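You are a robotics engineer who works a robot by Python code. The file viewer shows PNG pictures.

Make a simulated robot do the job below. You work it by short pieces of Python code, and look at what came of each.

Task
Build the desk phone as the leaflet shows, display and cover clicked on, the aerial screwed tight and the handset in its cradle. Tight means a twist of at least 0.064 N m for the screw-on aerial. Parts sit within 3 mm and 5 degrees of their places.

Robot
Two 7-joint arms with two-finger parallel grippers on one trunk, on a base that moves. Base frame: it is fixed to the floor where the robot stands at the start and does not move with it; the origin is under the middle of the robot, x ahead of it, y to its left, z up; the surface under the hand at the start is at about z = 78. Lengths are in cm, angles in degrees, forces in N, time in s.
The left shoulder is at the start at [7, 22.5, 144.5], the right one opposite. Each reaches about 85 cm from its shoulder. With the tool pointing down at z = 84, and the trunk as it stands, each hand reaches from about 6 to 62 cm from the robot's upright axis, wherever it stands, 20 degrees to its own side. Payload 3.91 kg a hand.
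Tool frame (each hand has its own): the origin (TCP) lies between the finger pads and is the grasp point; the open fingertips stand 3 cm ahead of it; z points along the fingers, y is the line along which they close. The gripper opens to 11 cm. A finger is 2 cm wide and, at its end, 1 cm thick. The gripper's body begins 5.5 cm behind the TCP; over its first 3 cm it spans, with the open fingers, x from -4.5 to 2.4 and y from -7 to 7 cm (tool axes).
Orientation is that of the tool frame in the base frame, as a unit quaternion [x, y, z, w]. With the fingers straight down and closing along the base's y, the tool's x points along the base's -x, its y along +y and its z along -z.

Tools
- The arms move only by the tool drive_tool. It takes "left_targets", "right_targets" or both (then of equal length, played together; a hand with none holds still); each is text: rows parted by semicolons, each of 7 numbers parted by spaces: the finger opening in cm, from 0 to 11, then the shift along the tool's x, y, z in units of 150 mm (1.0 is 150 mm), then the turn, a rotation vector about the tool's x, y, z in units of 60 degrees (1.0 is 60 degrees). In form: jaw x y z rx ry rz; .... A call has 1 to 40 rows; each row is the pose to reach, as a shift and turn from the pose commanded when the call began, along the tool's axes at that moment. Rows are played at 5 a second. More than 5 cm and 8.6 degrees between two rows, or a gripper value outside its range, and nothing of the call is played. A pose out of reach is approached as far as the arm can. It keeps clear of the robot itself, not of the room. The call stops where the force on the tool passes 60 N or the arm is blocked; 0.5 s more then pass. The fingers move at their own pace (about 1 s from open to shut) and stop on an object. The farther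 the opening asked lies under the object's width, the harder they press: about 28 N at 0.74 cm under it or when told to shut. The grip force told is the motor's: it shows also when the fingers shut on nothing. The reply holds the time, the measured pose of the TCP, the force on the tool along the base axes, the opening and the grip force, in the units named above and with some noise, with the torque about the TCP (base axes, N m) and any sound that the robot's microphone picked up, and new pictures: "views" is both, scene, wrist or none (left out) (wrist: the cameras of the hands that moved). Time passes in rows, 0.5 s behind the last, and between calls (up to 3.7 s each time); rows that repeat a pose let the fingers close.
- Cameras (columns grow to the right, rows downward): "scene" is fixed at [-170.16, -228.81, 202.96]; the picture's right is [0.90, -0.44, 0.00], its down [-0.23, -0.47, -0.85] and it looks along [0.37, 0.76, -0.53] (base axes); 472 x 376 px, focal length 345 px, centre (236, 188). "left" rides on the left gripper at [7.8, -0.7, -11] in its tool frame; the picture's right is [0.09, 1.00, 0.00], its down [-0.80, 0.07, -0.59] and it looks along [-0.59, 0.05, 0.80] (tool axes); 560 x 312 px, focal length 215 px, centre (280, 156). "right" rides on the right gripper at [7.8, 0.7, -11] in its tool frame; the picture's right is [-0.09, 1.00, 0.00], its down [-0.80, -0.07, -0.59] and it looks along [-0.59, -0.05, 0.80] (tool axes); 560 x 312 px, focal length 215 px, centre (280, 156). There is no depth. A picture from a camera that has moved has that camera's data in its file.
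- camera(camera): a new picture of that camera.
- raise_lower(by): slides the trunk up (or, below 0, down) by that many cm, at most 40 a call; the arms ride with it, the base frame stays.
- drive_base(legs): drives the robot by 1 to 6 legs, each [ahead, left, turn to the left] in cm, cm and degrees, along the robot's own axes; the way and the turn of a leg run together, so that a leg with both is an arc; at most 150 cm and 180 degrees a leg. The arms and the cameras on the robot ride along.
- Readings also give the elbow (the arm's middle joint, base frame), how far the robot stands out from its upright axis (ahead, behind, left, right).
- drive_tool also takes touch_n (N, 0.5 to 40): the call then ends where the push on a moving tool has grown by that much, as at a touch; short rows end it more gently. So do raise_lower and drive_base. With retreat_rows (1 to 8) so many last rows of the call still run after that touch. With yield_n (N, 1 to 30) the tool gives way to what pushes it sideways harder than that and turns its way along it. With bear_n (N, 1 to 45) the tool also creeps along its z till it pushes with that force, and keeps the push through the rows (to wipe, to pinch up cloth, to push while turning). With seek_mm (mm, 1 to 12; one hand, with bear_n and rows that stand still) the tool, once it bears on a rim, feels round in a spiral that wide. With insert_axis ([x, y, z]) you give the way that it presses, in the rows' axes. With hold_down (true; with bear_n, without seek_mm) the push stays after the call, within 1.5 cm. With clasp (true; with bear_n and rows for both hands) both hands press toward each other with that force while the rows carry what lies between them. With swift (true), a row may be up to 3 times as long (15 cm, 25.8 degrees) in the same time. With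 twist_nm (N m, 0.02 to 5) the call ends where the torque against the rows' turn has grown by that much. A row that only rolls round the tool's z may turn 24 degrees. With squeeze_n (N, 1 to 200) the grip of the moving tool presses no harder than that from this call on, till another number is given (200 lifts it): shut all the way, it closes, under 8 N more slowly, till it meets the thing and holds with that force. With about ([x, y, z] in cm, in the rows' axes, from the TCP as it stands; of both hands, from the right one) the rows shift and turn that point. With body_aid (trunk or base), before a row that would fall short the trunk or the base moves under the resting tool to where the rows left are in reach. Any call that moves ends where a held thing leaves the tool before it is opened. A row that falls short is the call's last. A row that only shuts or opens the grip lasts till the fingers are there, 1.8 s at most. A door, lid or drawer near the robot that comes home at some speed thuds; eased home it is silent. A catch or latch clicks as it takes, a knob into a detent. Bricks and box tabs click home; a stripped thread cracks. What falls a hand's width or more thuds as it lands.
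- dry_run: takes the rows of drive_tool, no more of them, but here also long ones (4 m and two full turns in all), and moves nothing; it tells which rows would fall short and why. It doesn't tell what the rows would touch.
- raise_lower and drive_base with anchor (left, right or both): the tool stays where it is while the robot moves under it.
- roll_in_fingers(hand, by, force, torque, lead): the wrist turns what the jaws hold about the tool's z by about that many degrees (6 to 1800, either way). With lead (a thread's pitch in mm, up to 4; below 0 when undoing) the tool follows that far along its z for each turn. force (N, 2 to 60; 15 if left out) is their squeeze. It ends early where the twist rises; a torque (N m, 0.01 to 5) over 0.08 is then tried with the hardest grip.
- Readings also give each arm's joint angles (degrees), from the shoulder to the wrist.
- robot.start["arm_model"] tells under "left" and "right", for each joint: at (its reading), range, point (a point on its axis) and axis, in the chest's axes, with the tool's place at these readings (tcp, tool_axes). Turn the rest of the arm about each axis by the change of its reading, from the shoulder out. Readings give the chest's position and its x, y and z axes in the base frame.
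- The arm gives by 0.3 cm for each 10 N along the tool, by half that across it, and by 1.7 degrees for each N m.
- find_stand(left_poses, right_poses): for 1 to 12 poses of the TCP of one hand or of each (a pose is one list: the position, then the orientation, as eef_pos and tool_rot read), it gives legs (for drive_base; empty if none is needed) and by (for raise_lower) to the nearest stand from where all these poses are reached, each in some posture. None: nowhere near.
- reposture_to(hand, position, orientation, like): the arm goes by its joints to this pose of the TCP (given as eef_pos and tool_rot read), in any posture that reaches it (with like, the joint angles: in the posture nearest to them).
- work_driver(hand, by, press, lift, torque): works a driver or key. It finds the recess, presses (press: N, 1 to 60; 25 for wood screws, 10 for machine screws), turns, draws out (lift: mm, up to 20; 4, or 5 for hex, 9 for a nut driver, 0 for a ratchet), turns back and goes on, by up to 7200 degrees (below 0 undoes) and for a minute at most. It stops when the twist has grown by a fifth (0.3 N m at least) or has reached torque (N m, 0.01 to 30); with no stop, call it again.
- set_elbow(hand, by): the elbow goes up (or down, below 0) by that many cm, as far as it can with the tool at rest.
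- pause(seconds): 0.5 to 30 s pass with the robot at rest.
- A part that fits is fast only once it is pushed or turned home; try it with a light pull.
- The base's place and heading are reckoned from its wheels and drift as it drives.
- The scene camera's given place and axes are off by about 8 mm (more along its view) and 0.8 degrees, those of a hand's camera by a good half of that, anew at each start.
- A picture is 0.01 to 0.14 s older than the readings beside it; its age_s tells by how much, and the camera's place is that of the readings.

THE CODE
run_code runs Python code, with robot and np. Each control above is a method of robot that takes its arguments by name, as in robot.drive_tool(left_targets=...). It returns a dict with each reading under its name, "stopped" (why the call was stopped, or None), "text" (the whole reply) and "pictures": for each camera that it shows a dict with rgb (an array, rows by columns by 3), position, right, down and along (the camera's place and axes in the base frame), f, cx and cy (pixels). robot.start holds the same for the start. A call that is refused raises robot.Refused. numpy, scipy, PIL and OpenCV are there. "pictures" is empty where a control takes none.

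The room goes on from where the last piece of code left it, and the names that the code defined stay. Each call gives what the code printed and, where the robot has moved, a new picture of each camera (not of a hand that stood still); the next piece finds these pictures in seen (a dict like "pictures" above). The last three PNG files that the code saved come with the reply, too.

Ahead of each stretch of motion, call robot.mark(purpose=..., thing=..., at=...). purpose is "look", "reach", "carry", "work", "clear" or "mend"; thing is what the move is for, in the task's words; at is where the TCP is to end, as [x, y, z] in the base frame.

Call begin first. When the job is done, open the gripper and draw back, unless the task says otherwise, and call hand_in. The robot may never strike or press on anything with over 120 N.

Request:
begin()

```text
The code runs in /workdir/runs/start0.
t: 0.0
left_eef_pos: [39.44, 46.47, 104.4]
left_tool_rot: [0.0, 1.0, 0.0, -0.001]
left_force: [0.2, 0.7, -0.1]
left_ft_torque: [0.02, 0.03, 0.06]
left_opening: 11.0
left_grip_force: 0.0
left_joint angles: [4.4, 3.8, 36.1, 101.2, 1.8, -107.0, -38.0]
left_elbow: [10.73, 25.78, 114.81]
right_eef_pos: [44.07, -32.51, 106.08]
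right_tool_rot: [0.0, 1.0, 0.001, -0.001]
right_force: [-0.1, -0.4, -0.2]
right_ft_torque: [0.0, -0.01, -0.03]
right_opening: 11.01
right_grip_force: 0.0
right_joint angles: [68.9, 63.7, -85.5, 99.4, -77.0, -11.5, 124.0]
right_elbow: [21.35, -48.58, 139.22]
trunk travel left (down, up): [-94.0, 0.0]
robot x, y, heading: [-0.1, 0.0, 0.0]
stands out: [50.6, 26.5, 53.5, 55.4]
chest position: [0.42, -0.08, 144.48]
chest axes: [[1.0, 0.0, -0.0033], [0.0, 1.0, 0.0003], [0.0033, -0.0003, 1.0]]
at 0 s; pictures: scene, right, left
```

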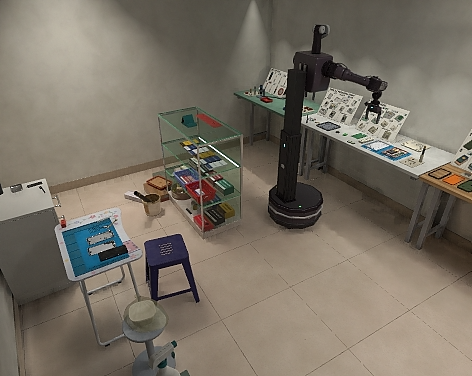

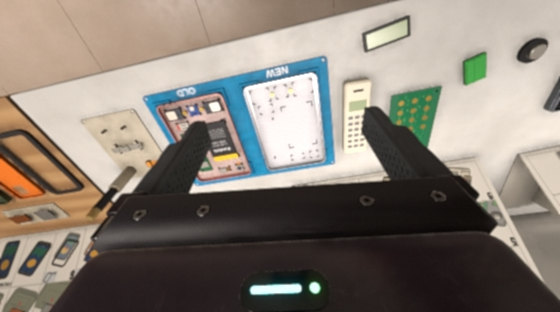

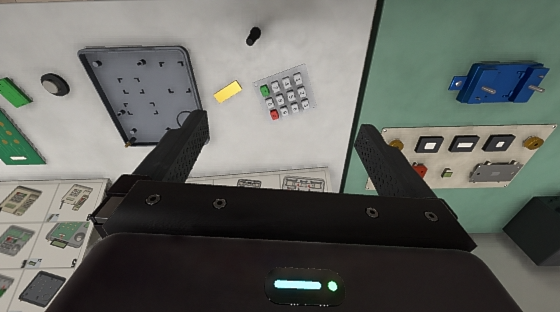

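```python
from PIL import Image
import cv2, json
print(robot.start.keys())
for k,p in robot.start['pictures'].items():
    print(k,{a:b for a,b in p.items() if a!='rgb'}, p['rgb'].shape)
print(robot.start['arm_model'])
def save(p,name,s=3,box=None,rot=False):
    im=Image.fromarray(np.asarray(p['rgb'] if isinstance(p,dict) else p).astype(np.uint8))
    if box: im=im.crop(box)
    im=im.resize((int(im.width*s),int(im.height*s)),Image.LANCZOS)
    if rot: im=im.rotate(180)
    im.save(name)
P=robot.start['pictures']
save(P['scene'],'a.png',6,box=(230,50,472,220))
save(P['left'],'b.png',3,rot=True)
save(P['right'],'c.png',3,rot=True)
```

```text
dict_keys(['stopped', 'text', 't', 'left_eef_pos', 'left_tool_rot', 'left_force', 'left_ft_torque', 'left_opening', 'left_grip_force', 'left_joint angles', 'left_elbow', 'right_eef_pos', 'right_tool_rot', 'right_force', 'right_ft_torque', 'right_opening', 'right_grip_force', 'right_joint angles', 'right_elbow', 'trunk travel left (down, up)', 'robot x, y, heading', 'stands out', 'chest position', 'chest axes', 'pictures', 'arm_model'])
scene {'position': array([-170.16, -228.81,  202.96]), 'right': array([ 0.8989, -0.4383,  0.    ]), 'down': array([-0.231 , -0.4738, -0.8498]), 'along': array([ 0.3724,  0.7638, -0.5271]), 'f': 345.0, 'cx': 236.0, 'cy': 188.0, 'age_s': 0.069} (376, 472, 3)
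right {'position': array([ 36.29, -31.75, 117.02]), 'right': array([ 8.850e-02,  9.961e-01, -8.000e-04]), 'down': array([ 0.8023, -0.0708,  0.5926]), 'along': array([ 0.5903, -0.0531, -0.8055]), 'f': 214.8, 'cx': 280.0, 'cy': 156.0, 'age_s': 0.032} (312, 560, 3)
left {'position': array([ 31.49,  45.78, 115.55]), 'right': array([-8.970e-02,  9.959e-01, -1.000e-04]), 'down': array([0.8006, 0.0722, 0.5948]), 'along': array([ 0.5924,  0.0533, -0.8038]), 'f': 214.8, 'cx': 280.0, 'cy': 156.0, 'age_s': 0.049} (312, 560, 3)
{'left': {'at': [4.45, 3.82, 36.1, 101.24, 1.78, -106.98, -37.97], 'range': [[-66.0, 170.0], [-23.0, 147.0], [-147.0, 147.0], [2.0, 144.0], [-84.0, 84.0], [-115.0, 115.0], [-172.0, 172.0]], 'point': [[6.53, 15.54, 0.04], [6.53, 22.54, 0.03], [7.25, 23.14, -8.92], [10.55, 25.71, -29.59], [32.99, 42.13, -23.06], [38.64, 46.55, -20.84], [38.67, 46.55, -26.34]], 'axis': [[0.0, -1.0, 0.0003], [0.9967, 0.0, 0.0808], [-0.0806, -0.0663, 0.9945], [0.5916, -0.8062, -0.0058], [-0.2355, -0.1796, 0.9551], [0.6153, -0.7883, 0.0034], [-0.0055, 0.0001, 1.0]], 'slides': [False, False, False, False, False, False, False], 'tcp': [38.74, 46.55, -39.84], 'tool_axes': [[-1.0, 0.0, -0.0055], [0.0, 1.0, -0.0001], [0.0055, -0.0001, -1.0]]}, 'right': {'at': [68.92, 63.74, -85.48, 99.35, -77.03, -11.49, 123.97], 'range': [[-66.0, 170.0], [-23.0, 147.0], [-147.0, 147.0], [2.0, 144.0], [-84.0, 84.0], [-115.0, 115.0], [-172.0, 172.0]], 'point': [[6.53, -15.46, 0.05], [6.53, -22.46, 0.05], [10.25, -30.53, -1.37], [20.65, -48.48, -5.17], [44.11, -33.55, -11.73], [43.32, -32.32, -19.09], [43.35, -32.33, -24.59]], 'axis': [[0.0, -1.0, 0.0003], [-0.3566, -0.0003, -0.9342], [0.4134, -0.8968, -0.1575], [0.2895, -0.0346, 0.9565], [0.5481, -0.8133, -0.1953], [0.8296, 0.5583, 0.0037], [0.0052, -0.0012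, -1.0]], 'slides': [False, False, False, False, False, False, False], 'tcp': [43.42, -32.34, -38.09], 'tool_axes': [[-1.0, 0.0006, -0.0052], [0.0006, 1.0, -0.0012], [0.0052, -0.0012, -1.0]]}}
at 0 s; pictures: a.png, b.png, c.png
```

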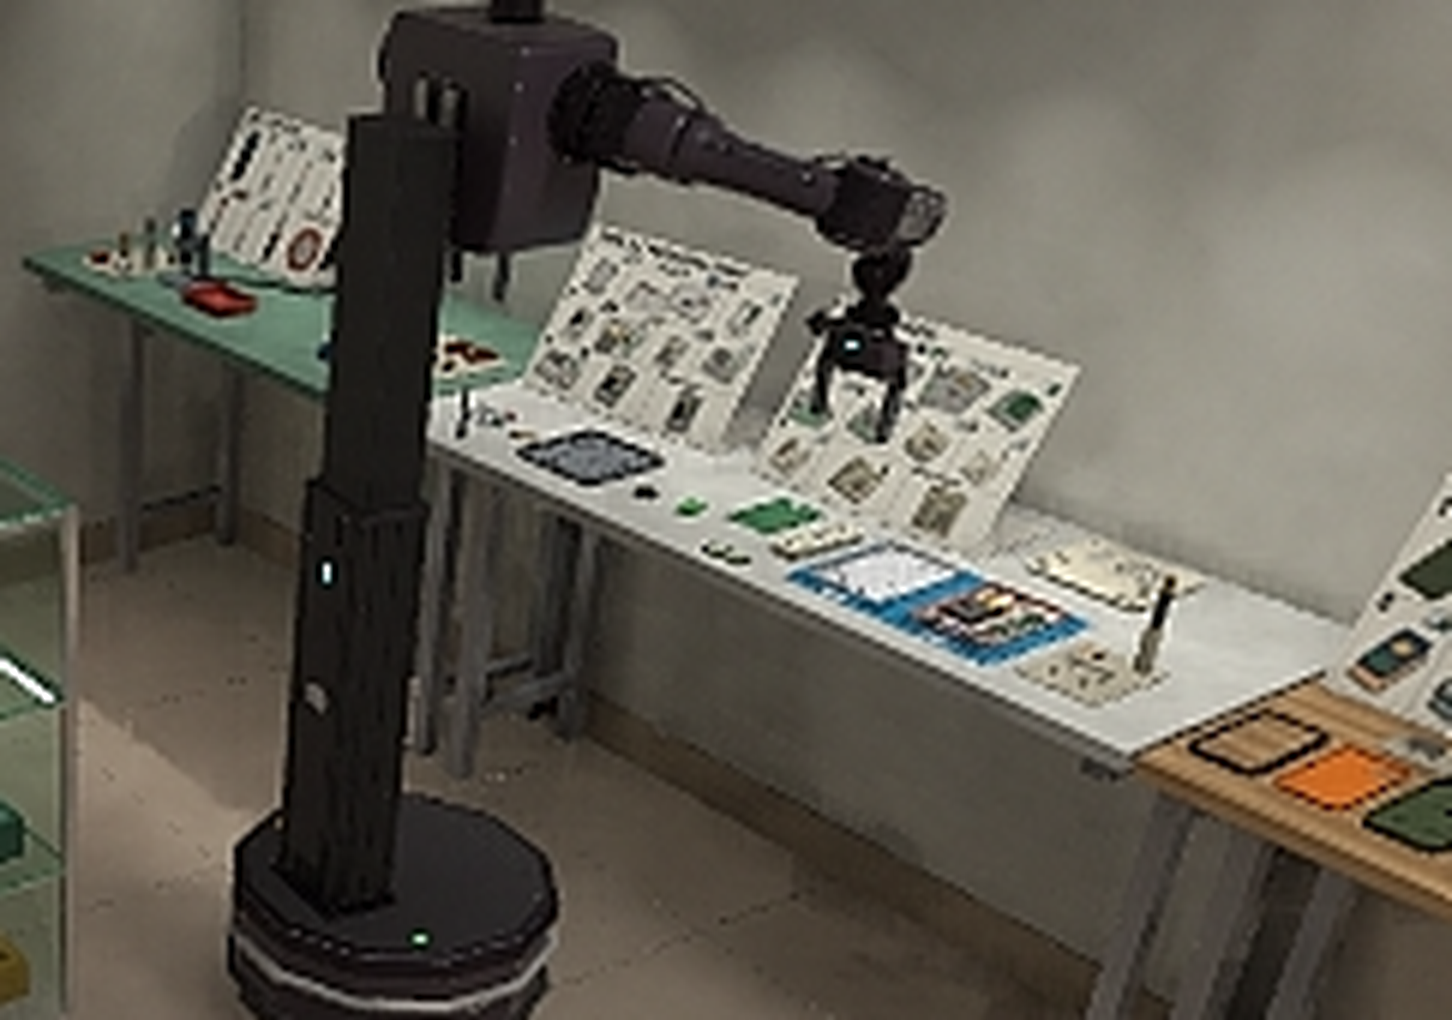

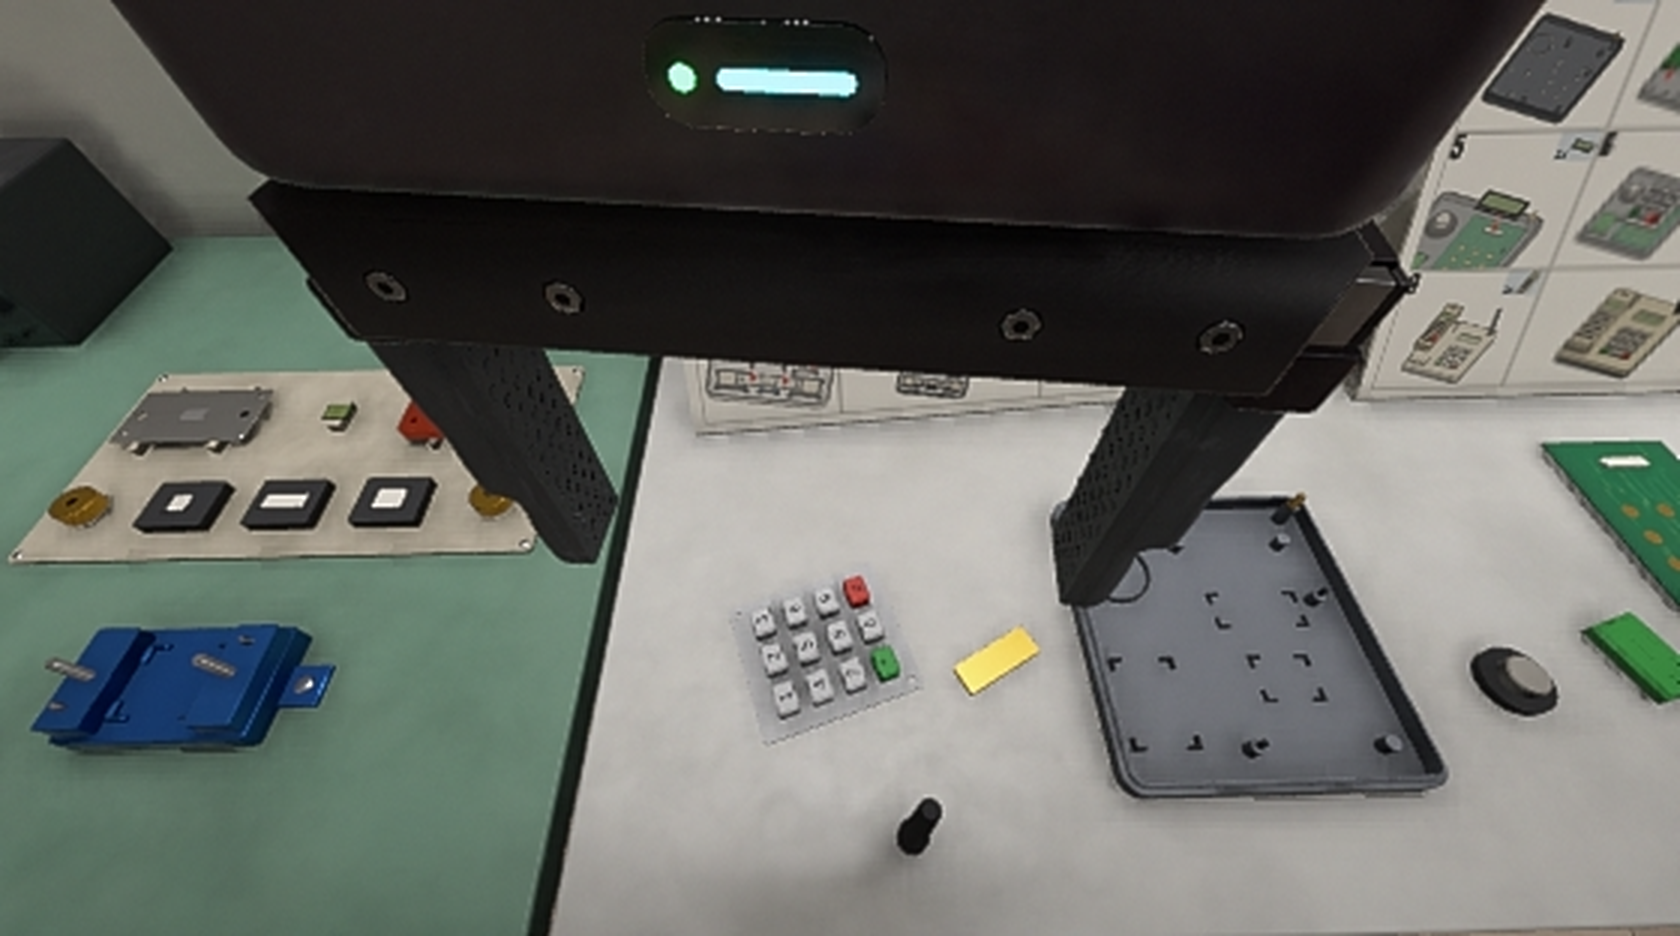

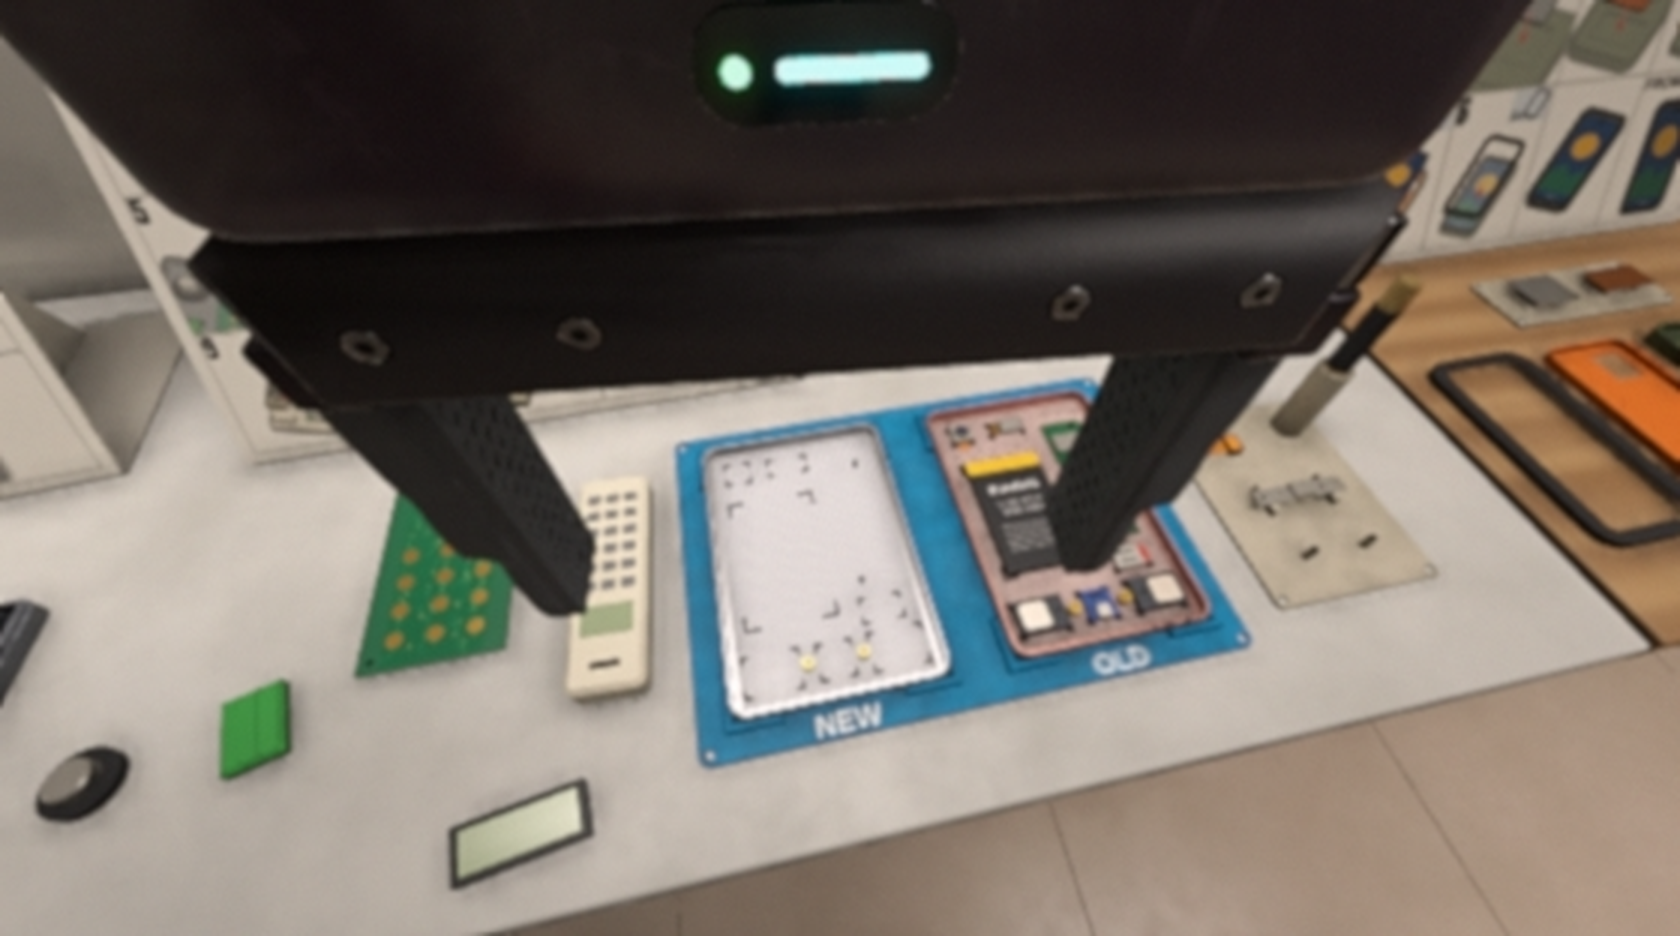

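```python
from scipy.spatial.transform import Rotation as Rot
from PIL import ImageDraw
def ray(p,u,v):
    d=np.array(p['along'])+np.array(p['right'])*(u-p['cx'])/p['f']+np.array(p['down'])*(v-p['cy'])/p['f']
    return np.array(p['position']),d/np.linalg.norm(d)
def hit(p,u,v,z=78):
    o,d=ray(p,u,v); return o+d*(z-o[2])/d[2]
def proj(p,X):
    X=np.asarray(X,float)-np.array(p['position'])
    z=X@np.array(p['along'])
    return np.stack([p['cx']+p['f']*(X@np.array(p['right']))/z, p['cy']+p['f']*(X@np.array(p['down']))/z],-1)
def ortho(p,x0,x1,y0,y1,z=78,ppc=15,name=None,grid=5):
    # picture: up = +x, left=+y
    xs=np.arange(x1,x0,-1/ppc); ys=np.arange(y1,y0,-1/ppc)
    X,Y=np.meshgrid(xs,ys,indexing='ij')
    W=np.stack([X,Y,np.full_like(X,z)],-1)
    uv=proj(p,W).astype(np.float32)
    dep=(W-np.array(p['position']))@np.array(p['along'])
    uv[dep<0]=-10
    im=cv2.remap(np.asarray(p['rgb']).astype(np.uint8),uv[...,0]-0.5,uv[...,1]-0.5,cv2.INTER_CUBIC)
    im=Image.fromarray(im)
    if grid:
        d=ImageDraw.Draw(im,'RGBA')
        for x in np.arange(np.ceil(x0/grid)*grid,x1,grid):
            d.line([(0,(x1-x)*ppc),(im.width,(x1-x)*ppc)],fill=(255,0,0,70)); d.text((2,(x1-x)*ppc),'%g'%x,fill=(255,0,0,255))
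        for y in np.arange(np.ceil(y0/grid)*grid,y1,grid):
            d.line([((y1-y)*ppc,0),((y1-y)*ppc,im.height)],fill=(255,0,0,70)); d.text(((y1-y)*ppc+2,2),'%g'%y,fill=(255,0,0,255))
    if name: im.save(name)
    return im
def avgcam(c,n=6):
    ps=[robot.camera(camera=c)['pictures'][c] for i in range(n)]
    p=dict(ps[-1]); p['rgb']=np.mean([q['rgb'].astype(float) for q in ps],0)
    for k in ['position','right','down','along']: p[k]=np.mean([q[k] for q in ps],0)
    return p
S0=avgcam('scene',8); L0=avgcam('left'); R0=avgcam('right')
ortho(S0,20,110,-100,70,ppc=9,name='a.png',grid=10)
ortho(L0,25,80,-20,65,ppc=18,name='b.png')
ortho(R0,25,80,-80,20,ppc=16,name='c.png')
print(robot.camera(camera='left')['text'])
```

```text
taken
at 0 s; pictures: a.png, b.png, c.png
```

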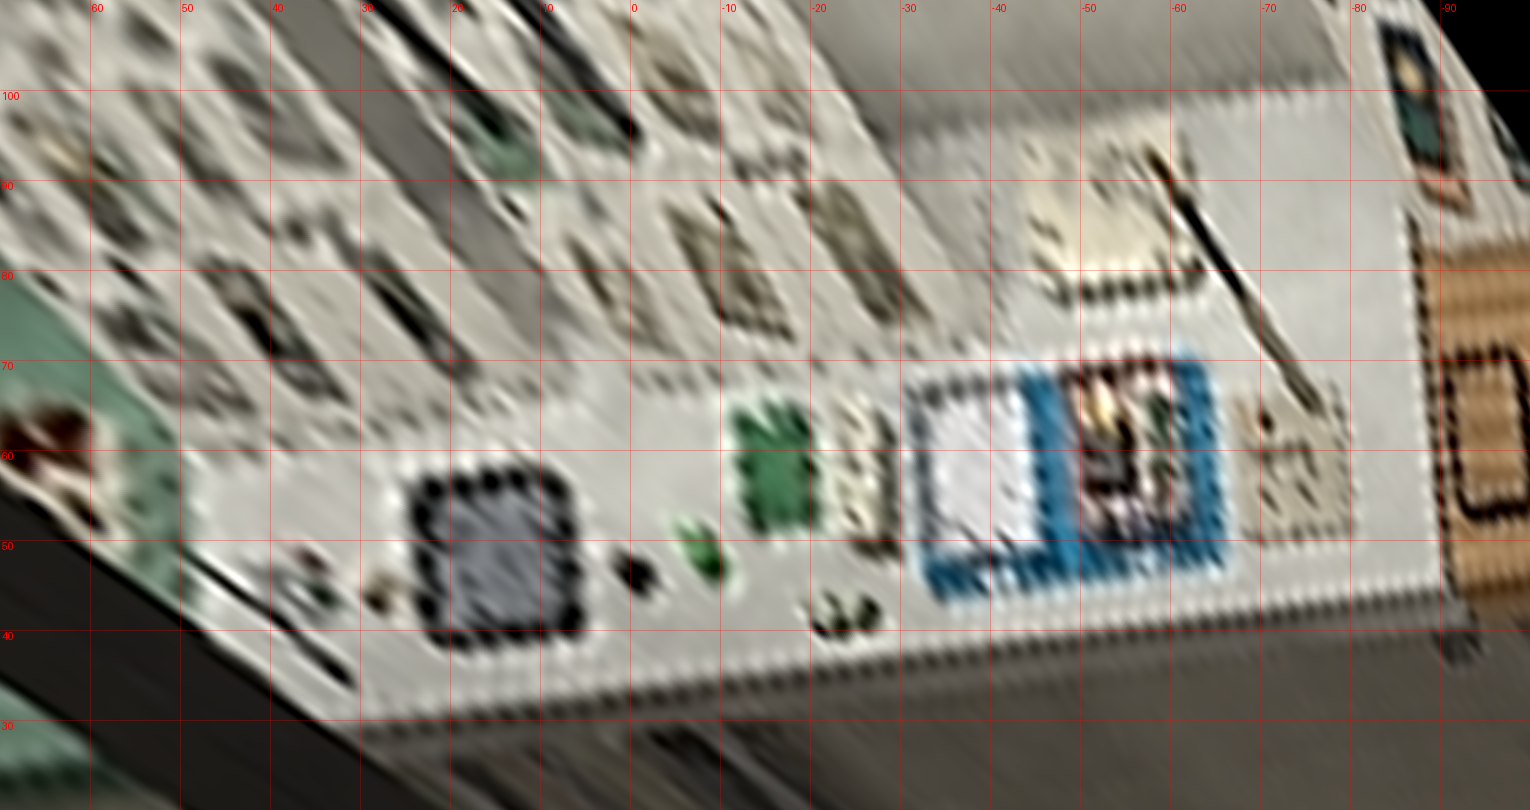

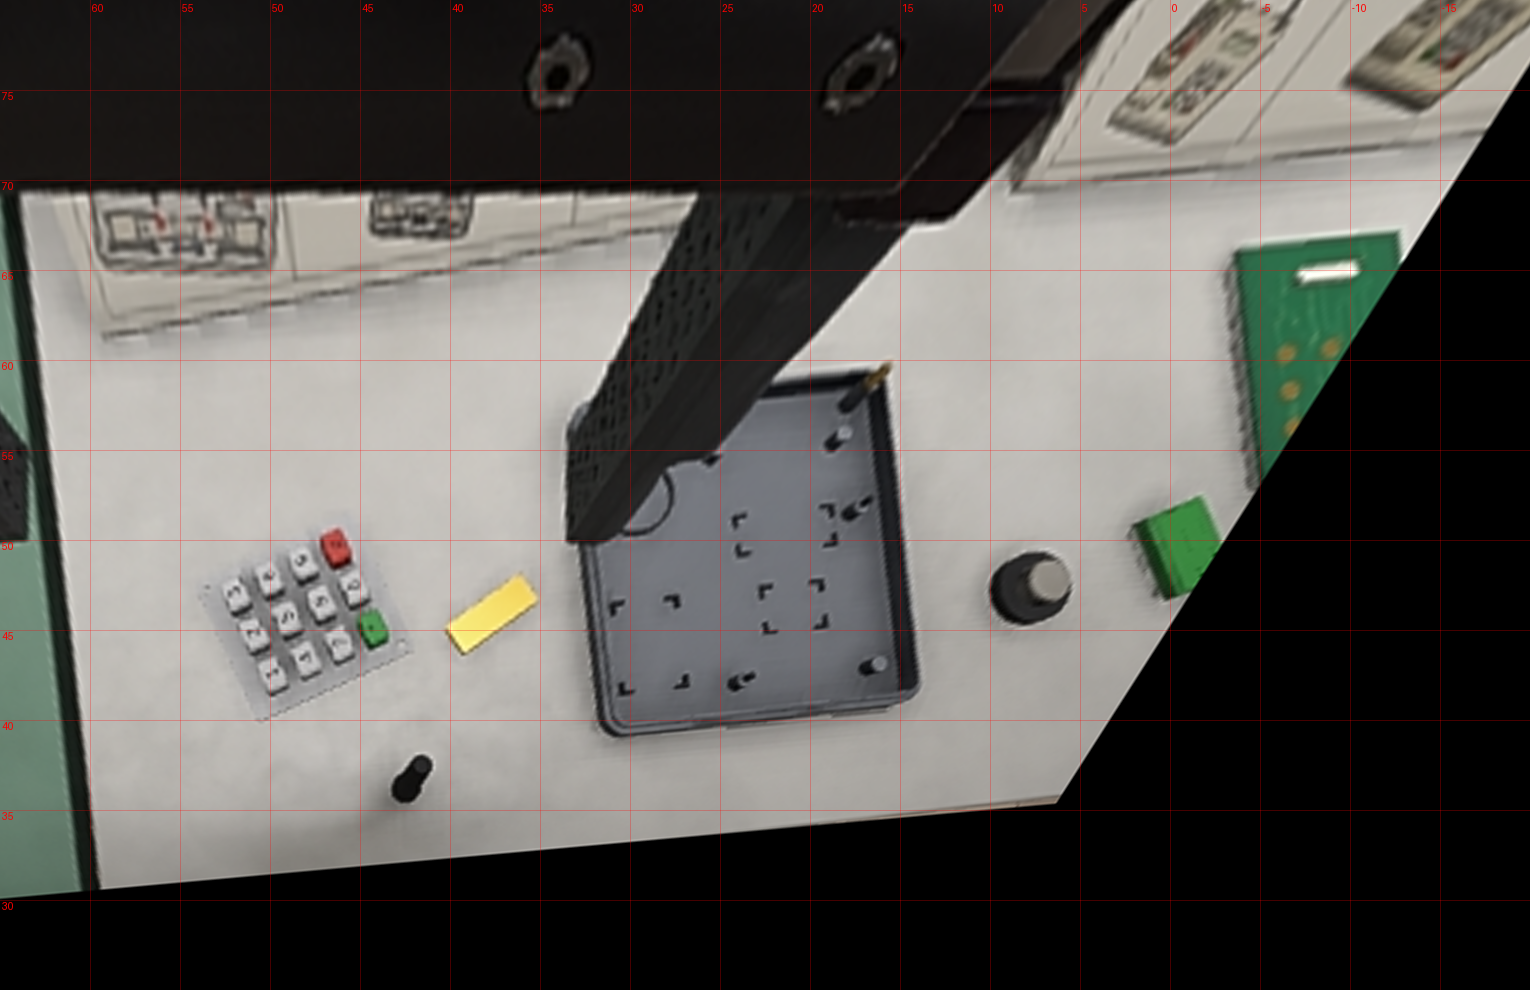

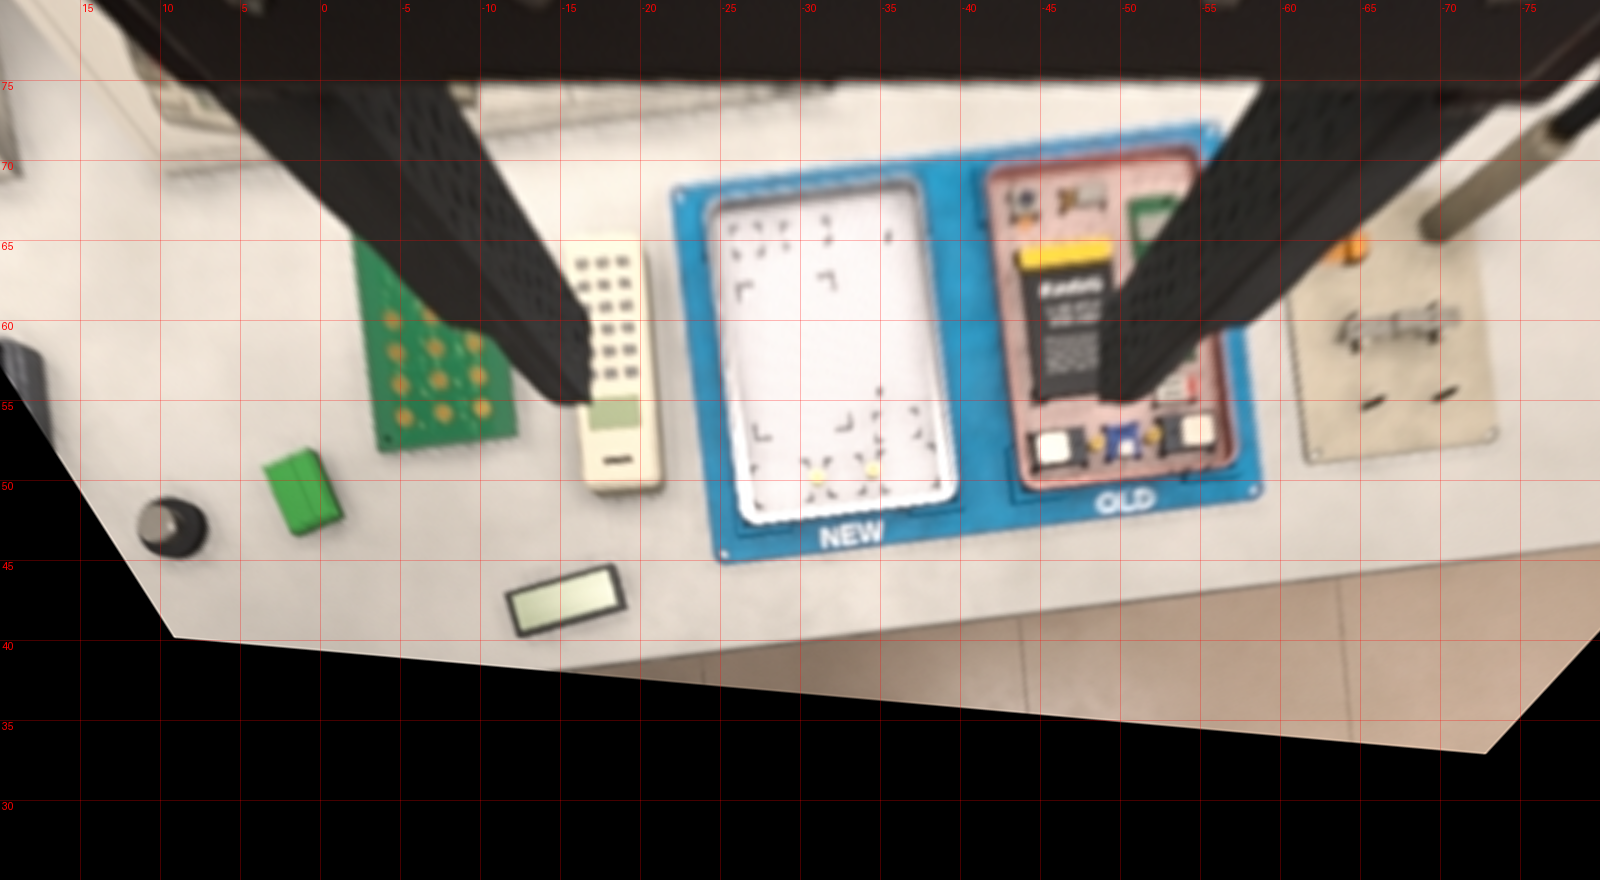

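```python
from scipy.spatial.transform import Slerp
from scipy.interpolate import PchipInterpolator
ST={'last':robot.start}
RD=Rot.from_quat([0,1,0,0])
def ori(yaw=0,tilt=0,roll=0):
    # tilt>0: fingers swing toward the hand's forward (tool -x); yaw about base z
    return Rot.from_euler('z',yaw,degrees=True)*Rot.from_euler('y',-tilt,degrees=True)*Rot.from_euler('x',roll,degrees=True)*RD
def pose(h,r=None):
    r=r or ST['last']
    return np.array(r[h+'_eef_pos'],float),Rot.from_quat(r[h+'_tool_rot'])
def ypr(R):
    e=(R*RD.inv()).as_euler('ZYX',degrees=True); return np.round([e[0],-e[1],e[2]],2)
CMD={h:pose(h) for h in ('left','right')}
JAW={'left':11.0,'right':11.0}
def rows_from(h,pts,base=None):
    p0,R0=base or CMD[h]
    out=[]
    for (p,R,j) in pts:
        d=R0.inv().apply(np.array(p,float)-p0)/15.0
        rv=(R0.inv()*R).as_rotvec(degrees=True)/60.0
        out.append('%.2f '%j+' '.join('%.5f'%v for v in list(d)+list(rv)))
    return '; '.join(out)
def path(h,wps,v=3.6,w=7.0,n=None,start=None):
    # wps: list of (pos,Rot,jaw); smooth path through them, eased at both ends
    p0,R0=start or CMD[h]
    Ps=[p0]+[np.array(a[0],float) for a in wps]; Rs=[R0]+[a[1] for a in wps]; Js=[JAW[h]]+[a[2] for a in wps]
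    seg=[max(np.linalg.norm(Ps[i+1]-Ps[i])/v,np.degrees((Rs[i].inv()*Rs[i+1]).magnitude())/w,0.3) for i in range(len(wps))]
    T=np.concatenate([[0],np.cumsum(seg)])
    fp=PchipInterpolator(T,np.array(Ps)); fr=Slerp(T,Rot.concatenate(Rs))
    N=n or max(2,int(np.ceil(T[-1]*1.05+1.6)))
    while True:
        k=np.arange(1,N+1); sp=np.minimum(1,np.minimum((k-0.2)/2.2,(N-k+0.6)/2.6)); s=np.cumsum(sp)/sp.sum()*T[-1]
        s=np.clip(s,0,T[-1])
        pts=[(fp(t),fr(t),float(np.interp(t,T,Js))) for t in s]
        pp=np.array([p0]+[a[0] for a in pts]); rr=[R0]+[a[1] for a in pts]
        ok=np.linalg.norm(np.diff(pp,axis=0),axis=1).max()<4.85 and max(np.degrees((rr[i].inv()*rr[i+1]).magnitude()) for i in range(N))<8.4
        if ok or n: return pts
        N+=1
def show(r,hs=('left','right')):
    print('t',r.get('t'),'stopped:',r['stopped'])
    for h in hs:
        p,R=pose(h,r)
        print(' ',h,p,'ypr',ypr(R),'F',r[h+'_force'],'T',r[h+'_ft_torque'],'open',r[h+'_opening'],'grip',r[h+'_grip_force'],'q',r[h+'_joint angles'],'elb',r[h+'_elbow'])
    known=set(robot.start.keys())
    for k in r:
        if k not in known: print('  ',k,':',r[k])
    for line in r['text'].split('\n'):
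        if line.split(':')[0] not in r: print('  |',line)
def play(h,pts,quiet=False,**kw):
    r=robot.drive_tool(**{h+'_targets':rows_from(h,pts)},**kw)
    ST['last']=r
    if r['stopped'] or any(k in kw for k in ('bear_n','yield_n')): CMD[h]=pose(h,r)
    else: CMD[h]=(np.array(pts[-1][0],float),pts[-1][1])
    JAW[h]=pts[-1][2]
    if not quiet: show(r,(h,)); print('  cmd',np.round(CMD[h][0],2),ypr(CMD[h][1]),'rows',len(pts))
    return r
def go(h,wps,v=3.6,w=7.0,**kw):
    return play(h,path(h,wps,v,w),**kw)
def dry(h,wps,v=3.6,w=7.0):
    pts=path(h,wps,v,w)
    r=robot.dry_run(**{h+'_targets':rows_from(h,pts)}); print(len(pts),'rows:',r['text']); return r
for i in range(3):
    q=robot.camera(camera='left')['pictures']['left']; print(q['position'],q['along'])
dry('left',[((53,2,109),ori(-8,38),11)])
save(L0,'a.png',8,box=(0,165,125,312),rot=True)
save(S0,'b.png',10,box=(345,90,445,160))
```

```text
[ 31.49  45.78 115.55] [ 0.5924  0.0533 -0.8038]
[ 31.49  45.78 115.55] [ 0.5924  0.0533 -0.8038]
[ 31.49  45.78 115.55] [ 0.5924  0.0533 -0.8038]
16 rows: every row is in reach
at 0 s; pictures: scene, a.png, b.png
```

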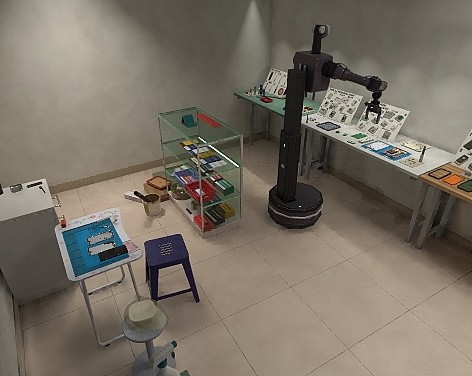

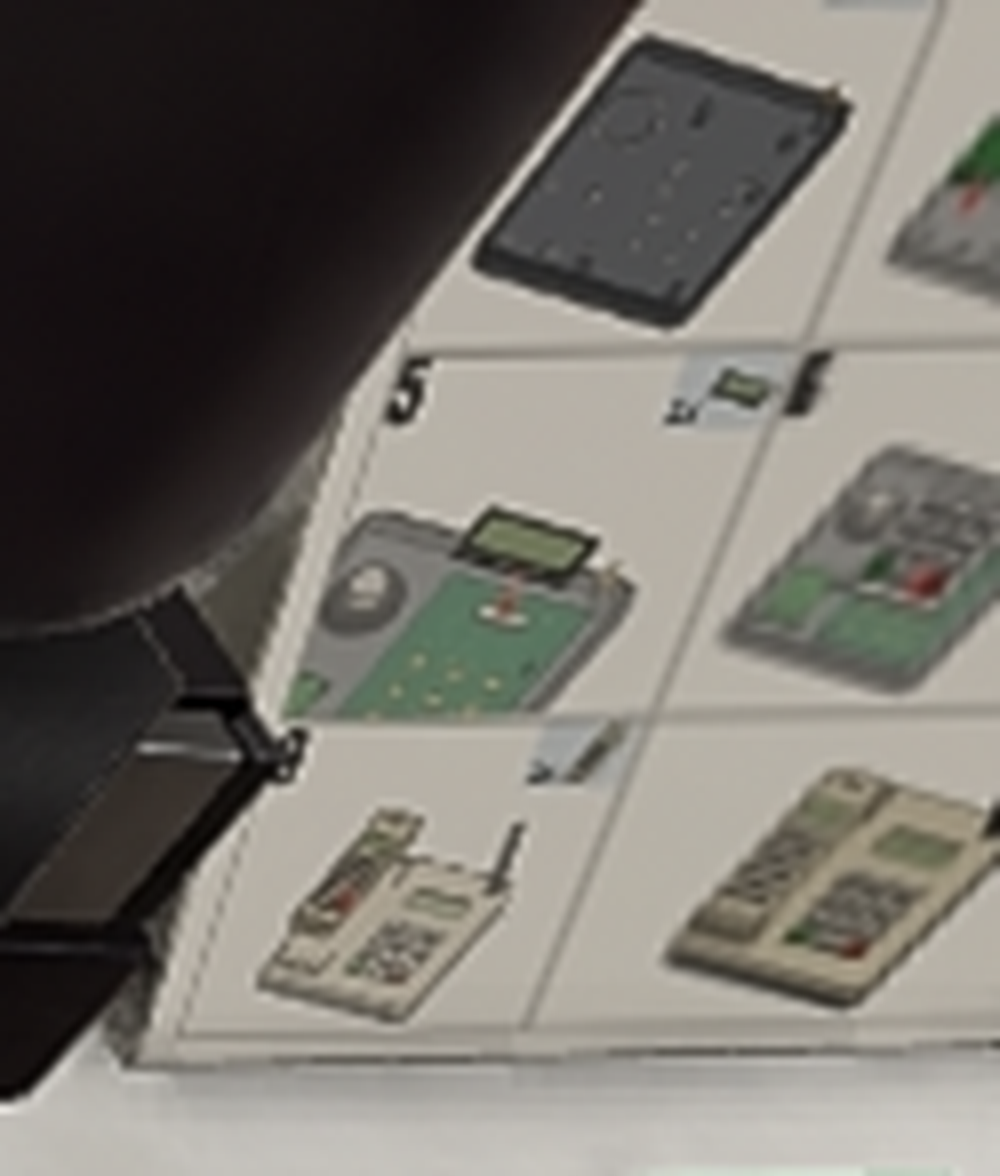

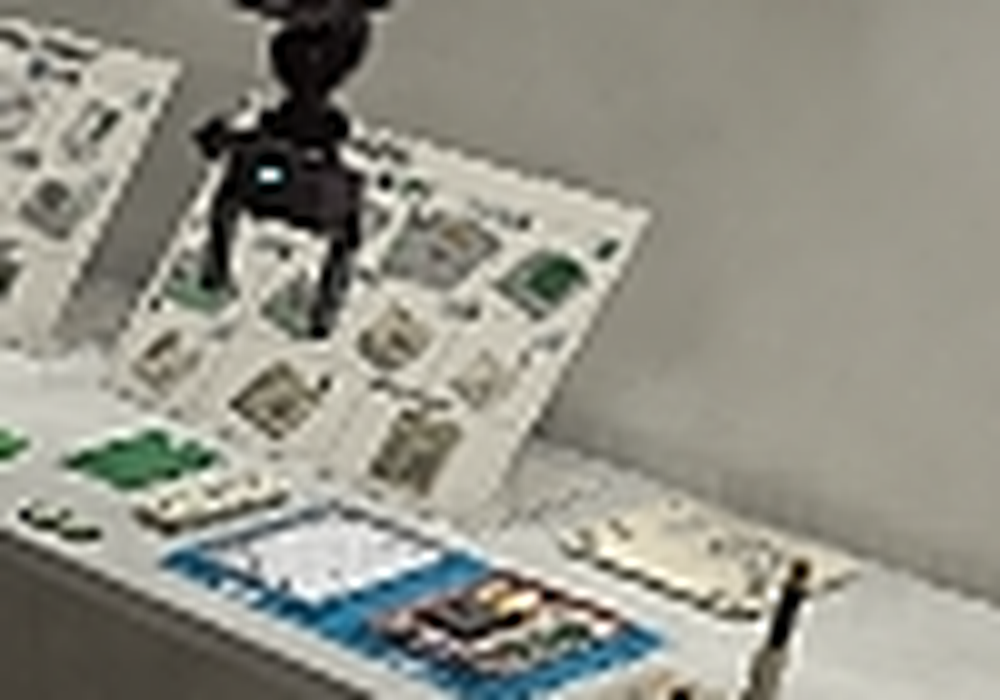

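```python
tgt=(66,-1,108)
r=dry('left',[(tgt,ori(-6,44),11)])
robot.mark(purpose='look',thing='leaflet',at=list(tgt))
r=go('left',[((52,20,108),ori(-4,22),11),(tgt,ori(-6,44),11)])
L1=avgcam('left',8)
save(L1,'a.png',3,rot=True)
save(L1,'b.png',5,box=(90,0,410,200),rot=True)
```

```text
18 rows: every row is in reach
t 4.8 stopped: None
  left [ 65.92  -1.01 108.07] ypr [-6.050e+00  4.399e+01 -3.000e-02] F [0.1, 0.2, -0.3] T [-0.01, 0.0, 0.0] open 11.0 grip 0.1 q [24.8, -8.3, -31.8, 73.1, 23.9, -56.1, 3.5] elb [20.9, 16.96, 118.66]
   left joints allow a turn about the tool's z of : [340.0, 0.0]
  cmd [ 66.  -1. 108.] [-6. 44.  0.] rows 18
at 5 s; pictures: scene, left, a.png, b.png
```

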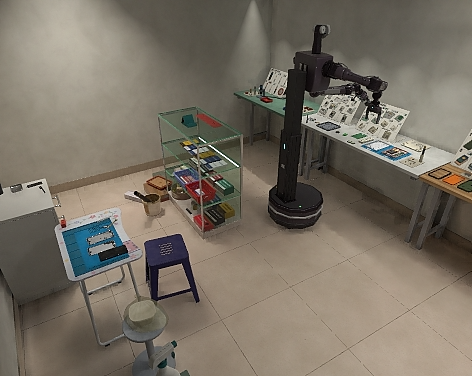

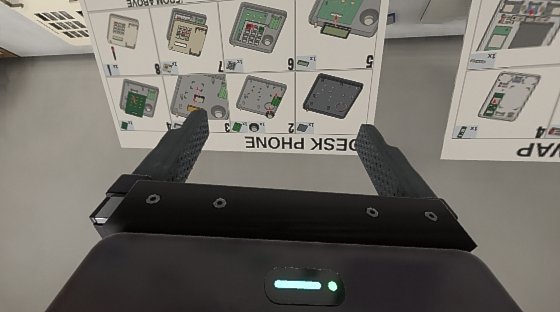

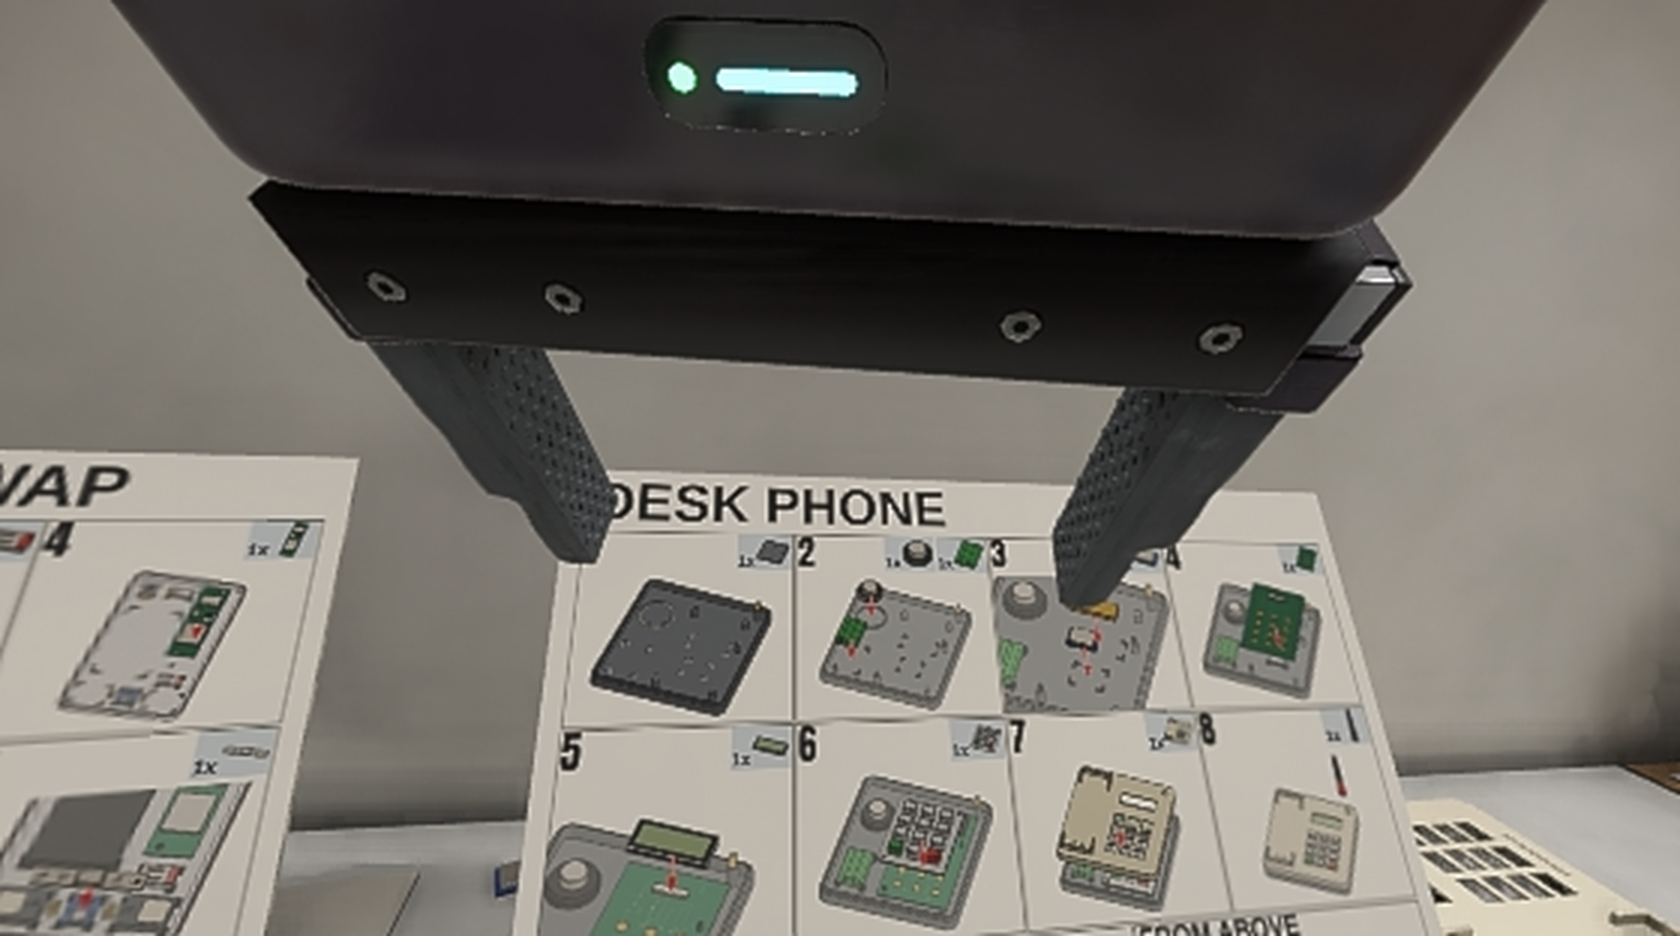

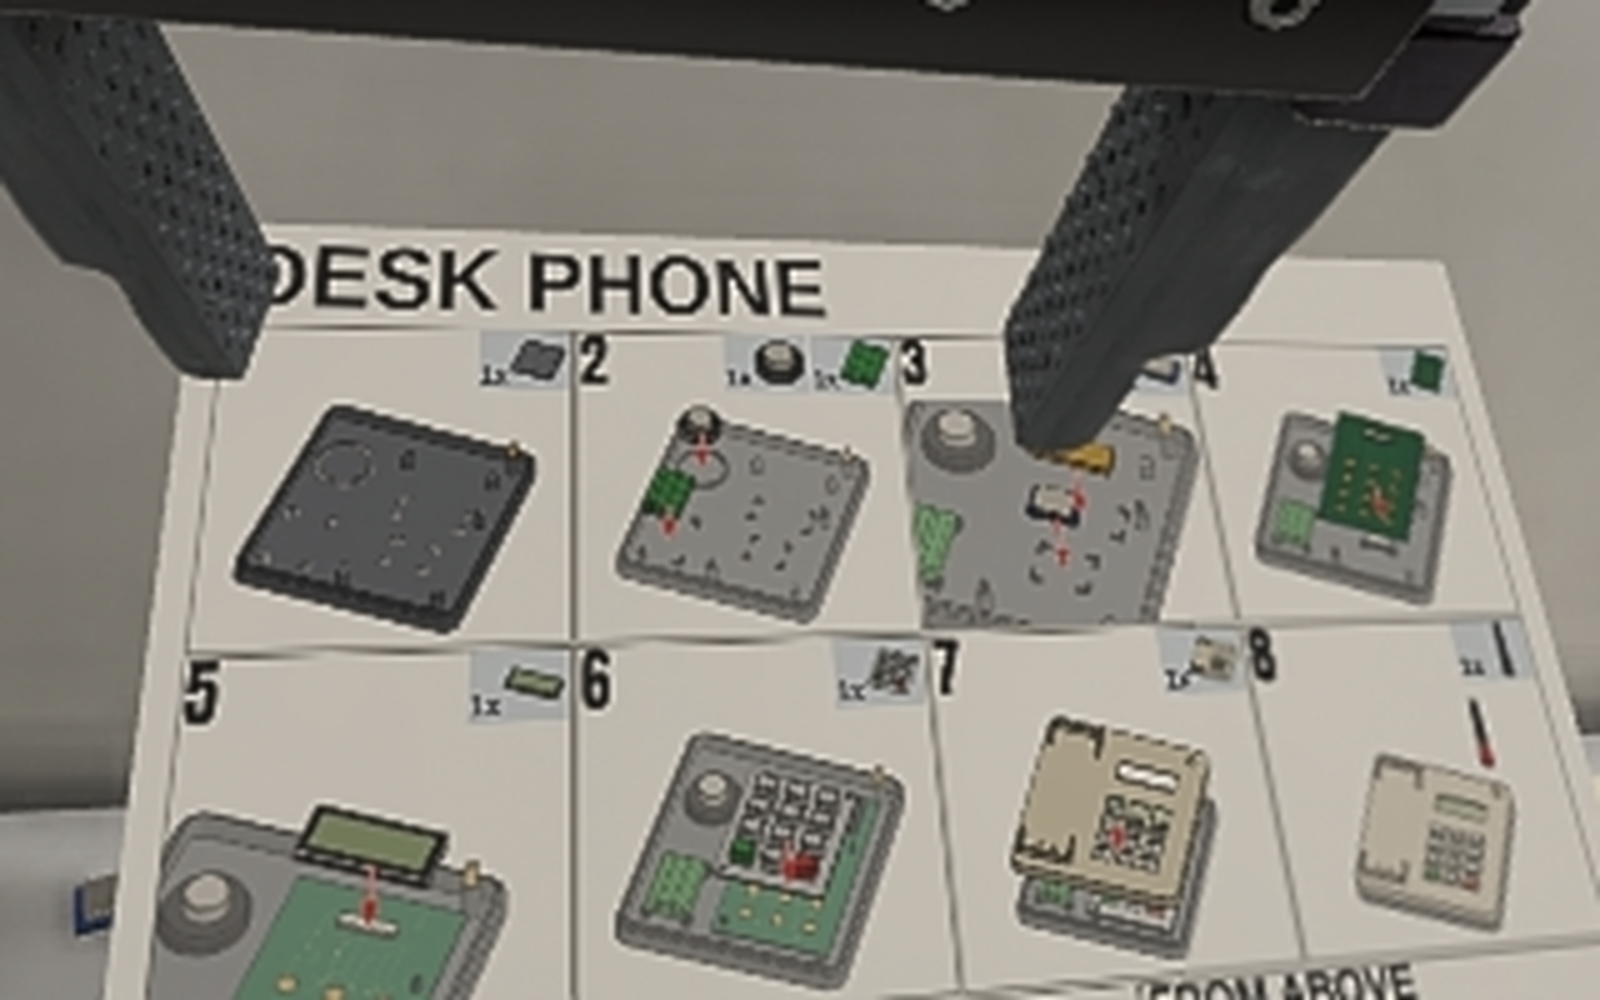

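```python
np.set_printoptions(suppress=True,precision=2)
def un(u,v,s=3,box=(0,0,560,312)):  # from rotated, scaled picture to pixel
    return box[2]-u/s, box[3]-v/s
for nm,uv in dict(mod=(505,880),mod_fl=(497,897),back1=(300,830),back2=(520,818),back3=(1420,775),cov1=(1410,802),cov2=(1470,800),stand=(420,872)).items():
    print(nm,hit(L1,*un(*uv)))
def tri(obs):
    A=np.zeros((3,3));b=np.zeros(3)
    for p,uv in obs:
        o,d=ray(p,*uv); M=np.eye(3)-np.outer(d,d); A+=M;b+=M@o
    X=np.linalg.solve(A,b)
    return X,[np.round(proj(p,X)-np.array(uv),1) for p,uv in obs]
# leaflet corners: grid crossing between panels 1,2,5,6
print(tri([(L1,un(574,640,5,(90,0,410,200))),(L0,un(800,343,8,(0,165,125,312)))]))
print(tri([(L1,un(188,655,5,(90,0,410,200))),(L0,un(398,355,8,(0,165,125,312)))]))
print('bl',hit(L0,*un(135,1065,8,(0,165,125,312))))
print('tr',tri([(L1,un(1315,492)),(S0,(410,111))]))
print('tr other',tri([(L1,un(358,460)),(S0,(345+18.3,96.5))]))
save(L1,'a.png',12,box=(160,65,300,140),rot=True)
save(L1,'b.png',10,box=(360,0,500,70),rot=True)
save(L1,'c.png',10,box=(0,0,130,70),rot=True)
```

```text
mod [87.77 16.7  78.  ]
mod_fl [86.51 16.59 78.  ]
back1 [91.5  31.57 78.  ]
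back2 [93.11 18.13 78.  ]
back3 [101.17 -55.39  78.  ]
cov1 [ 97.51 -50.96  78.  ]
cov2 [ 97.98 -56.64  78.  ]
stand [88.25 22.03 78.  ]
(array([78.88, -0.4 , 94.73]), [array([0.1, 0.5]), array([ 0.1, -0.4])])
(array([77.86,  9.37, 94.54]), [array([0. , 0.3]), array([ 0.1, -0.2])])
bl [69.5   8.46 78.  ]
tr (array([ 92.83, -34.48, 102.91]), [array([-0.9, -5.2]), array([ 0.4, -1.2])])
tr other (array([97.77, 28.41, 99.46]), [array([-11.8, -11.2]), array([-1.3, -2.7])])
at 5 s; pictures: a.png, b.png, c.png
```

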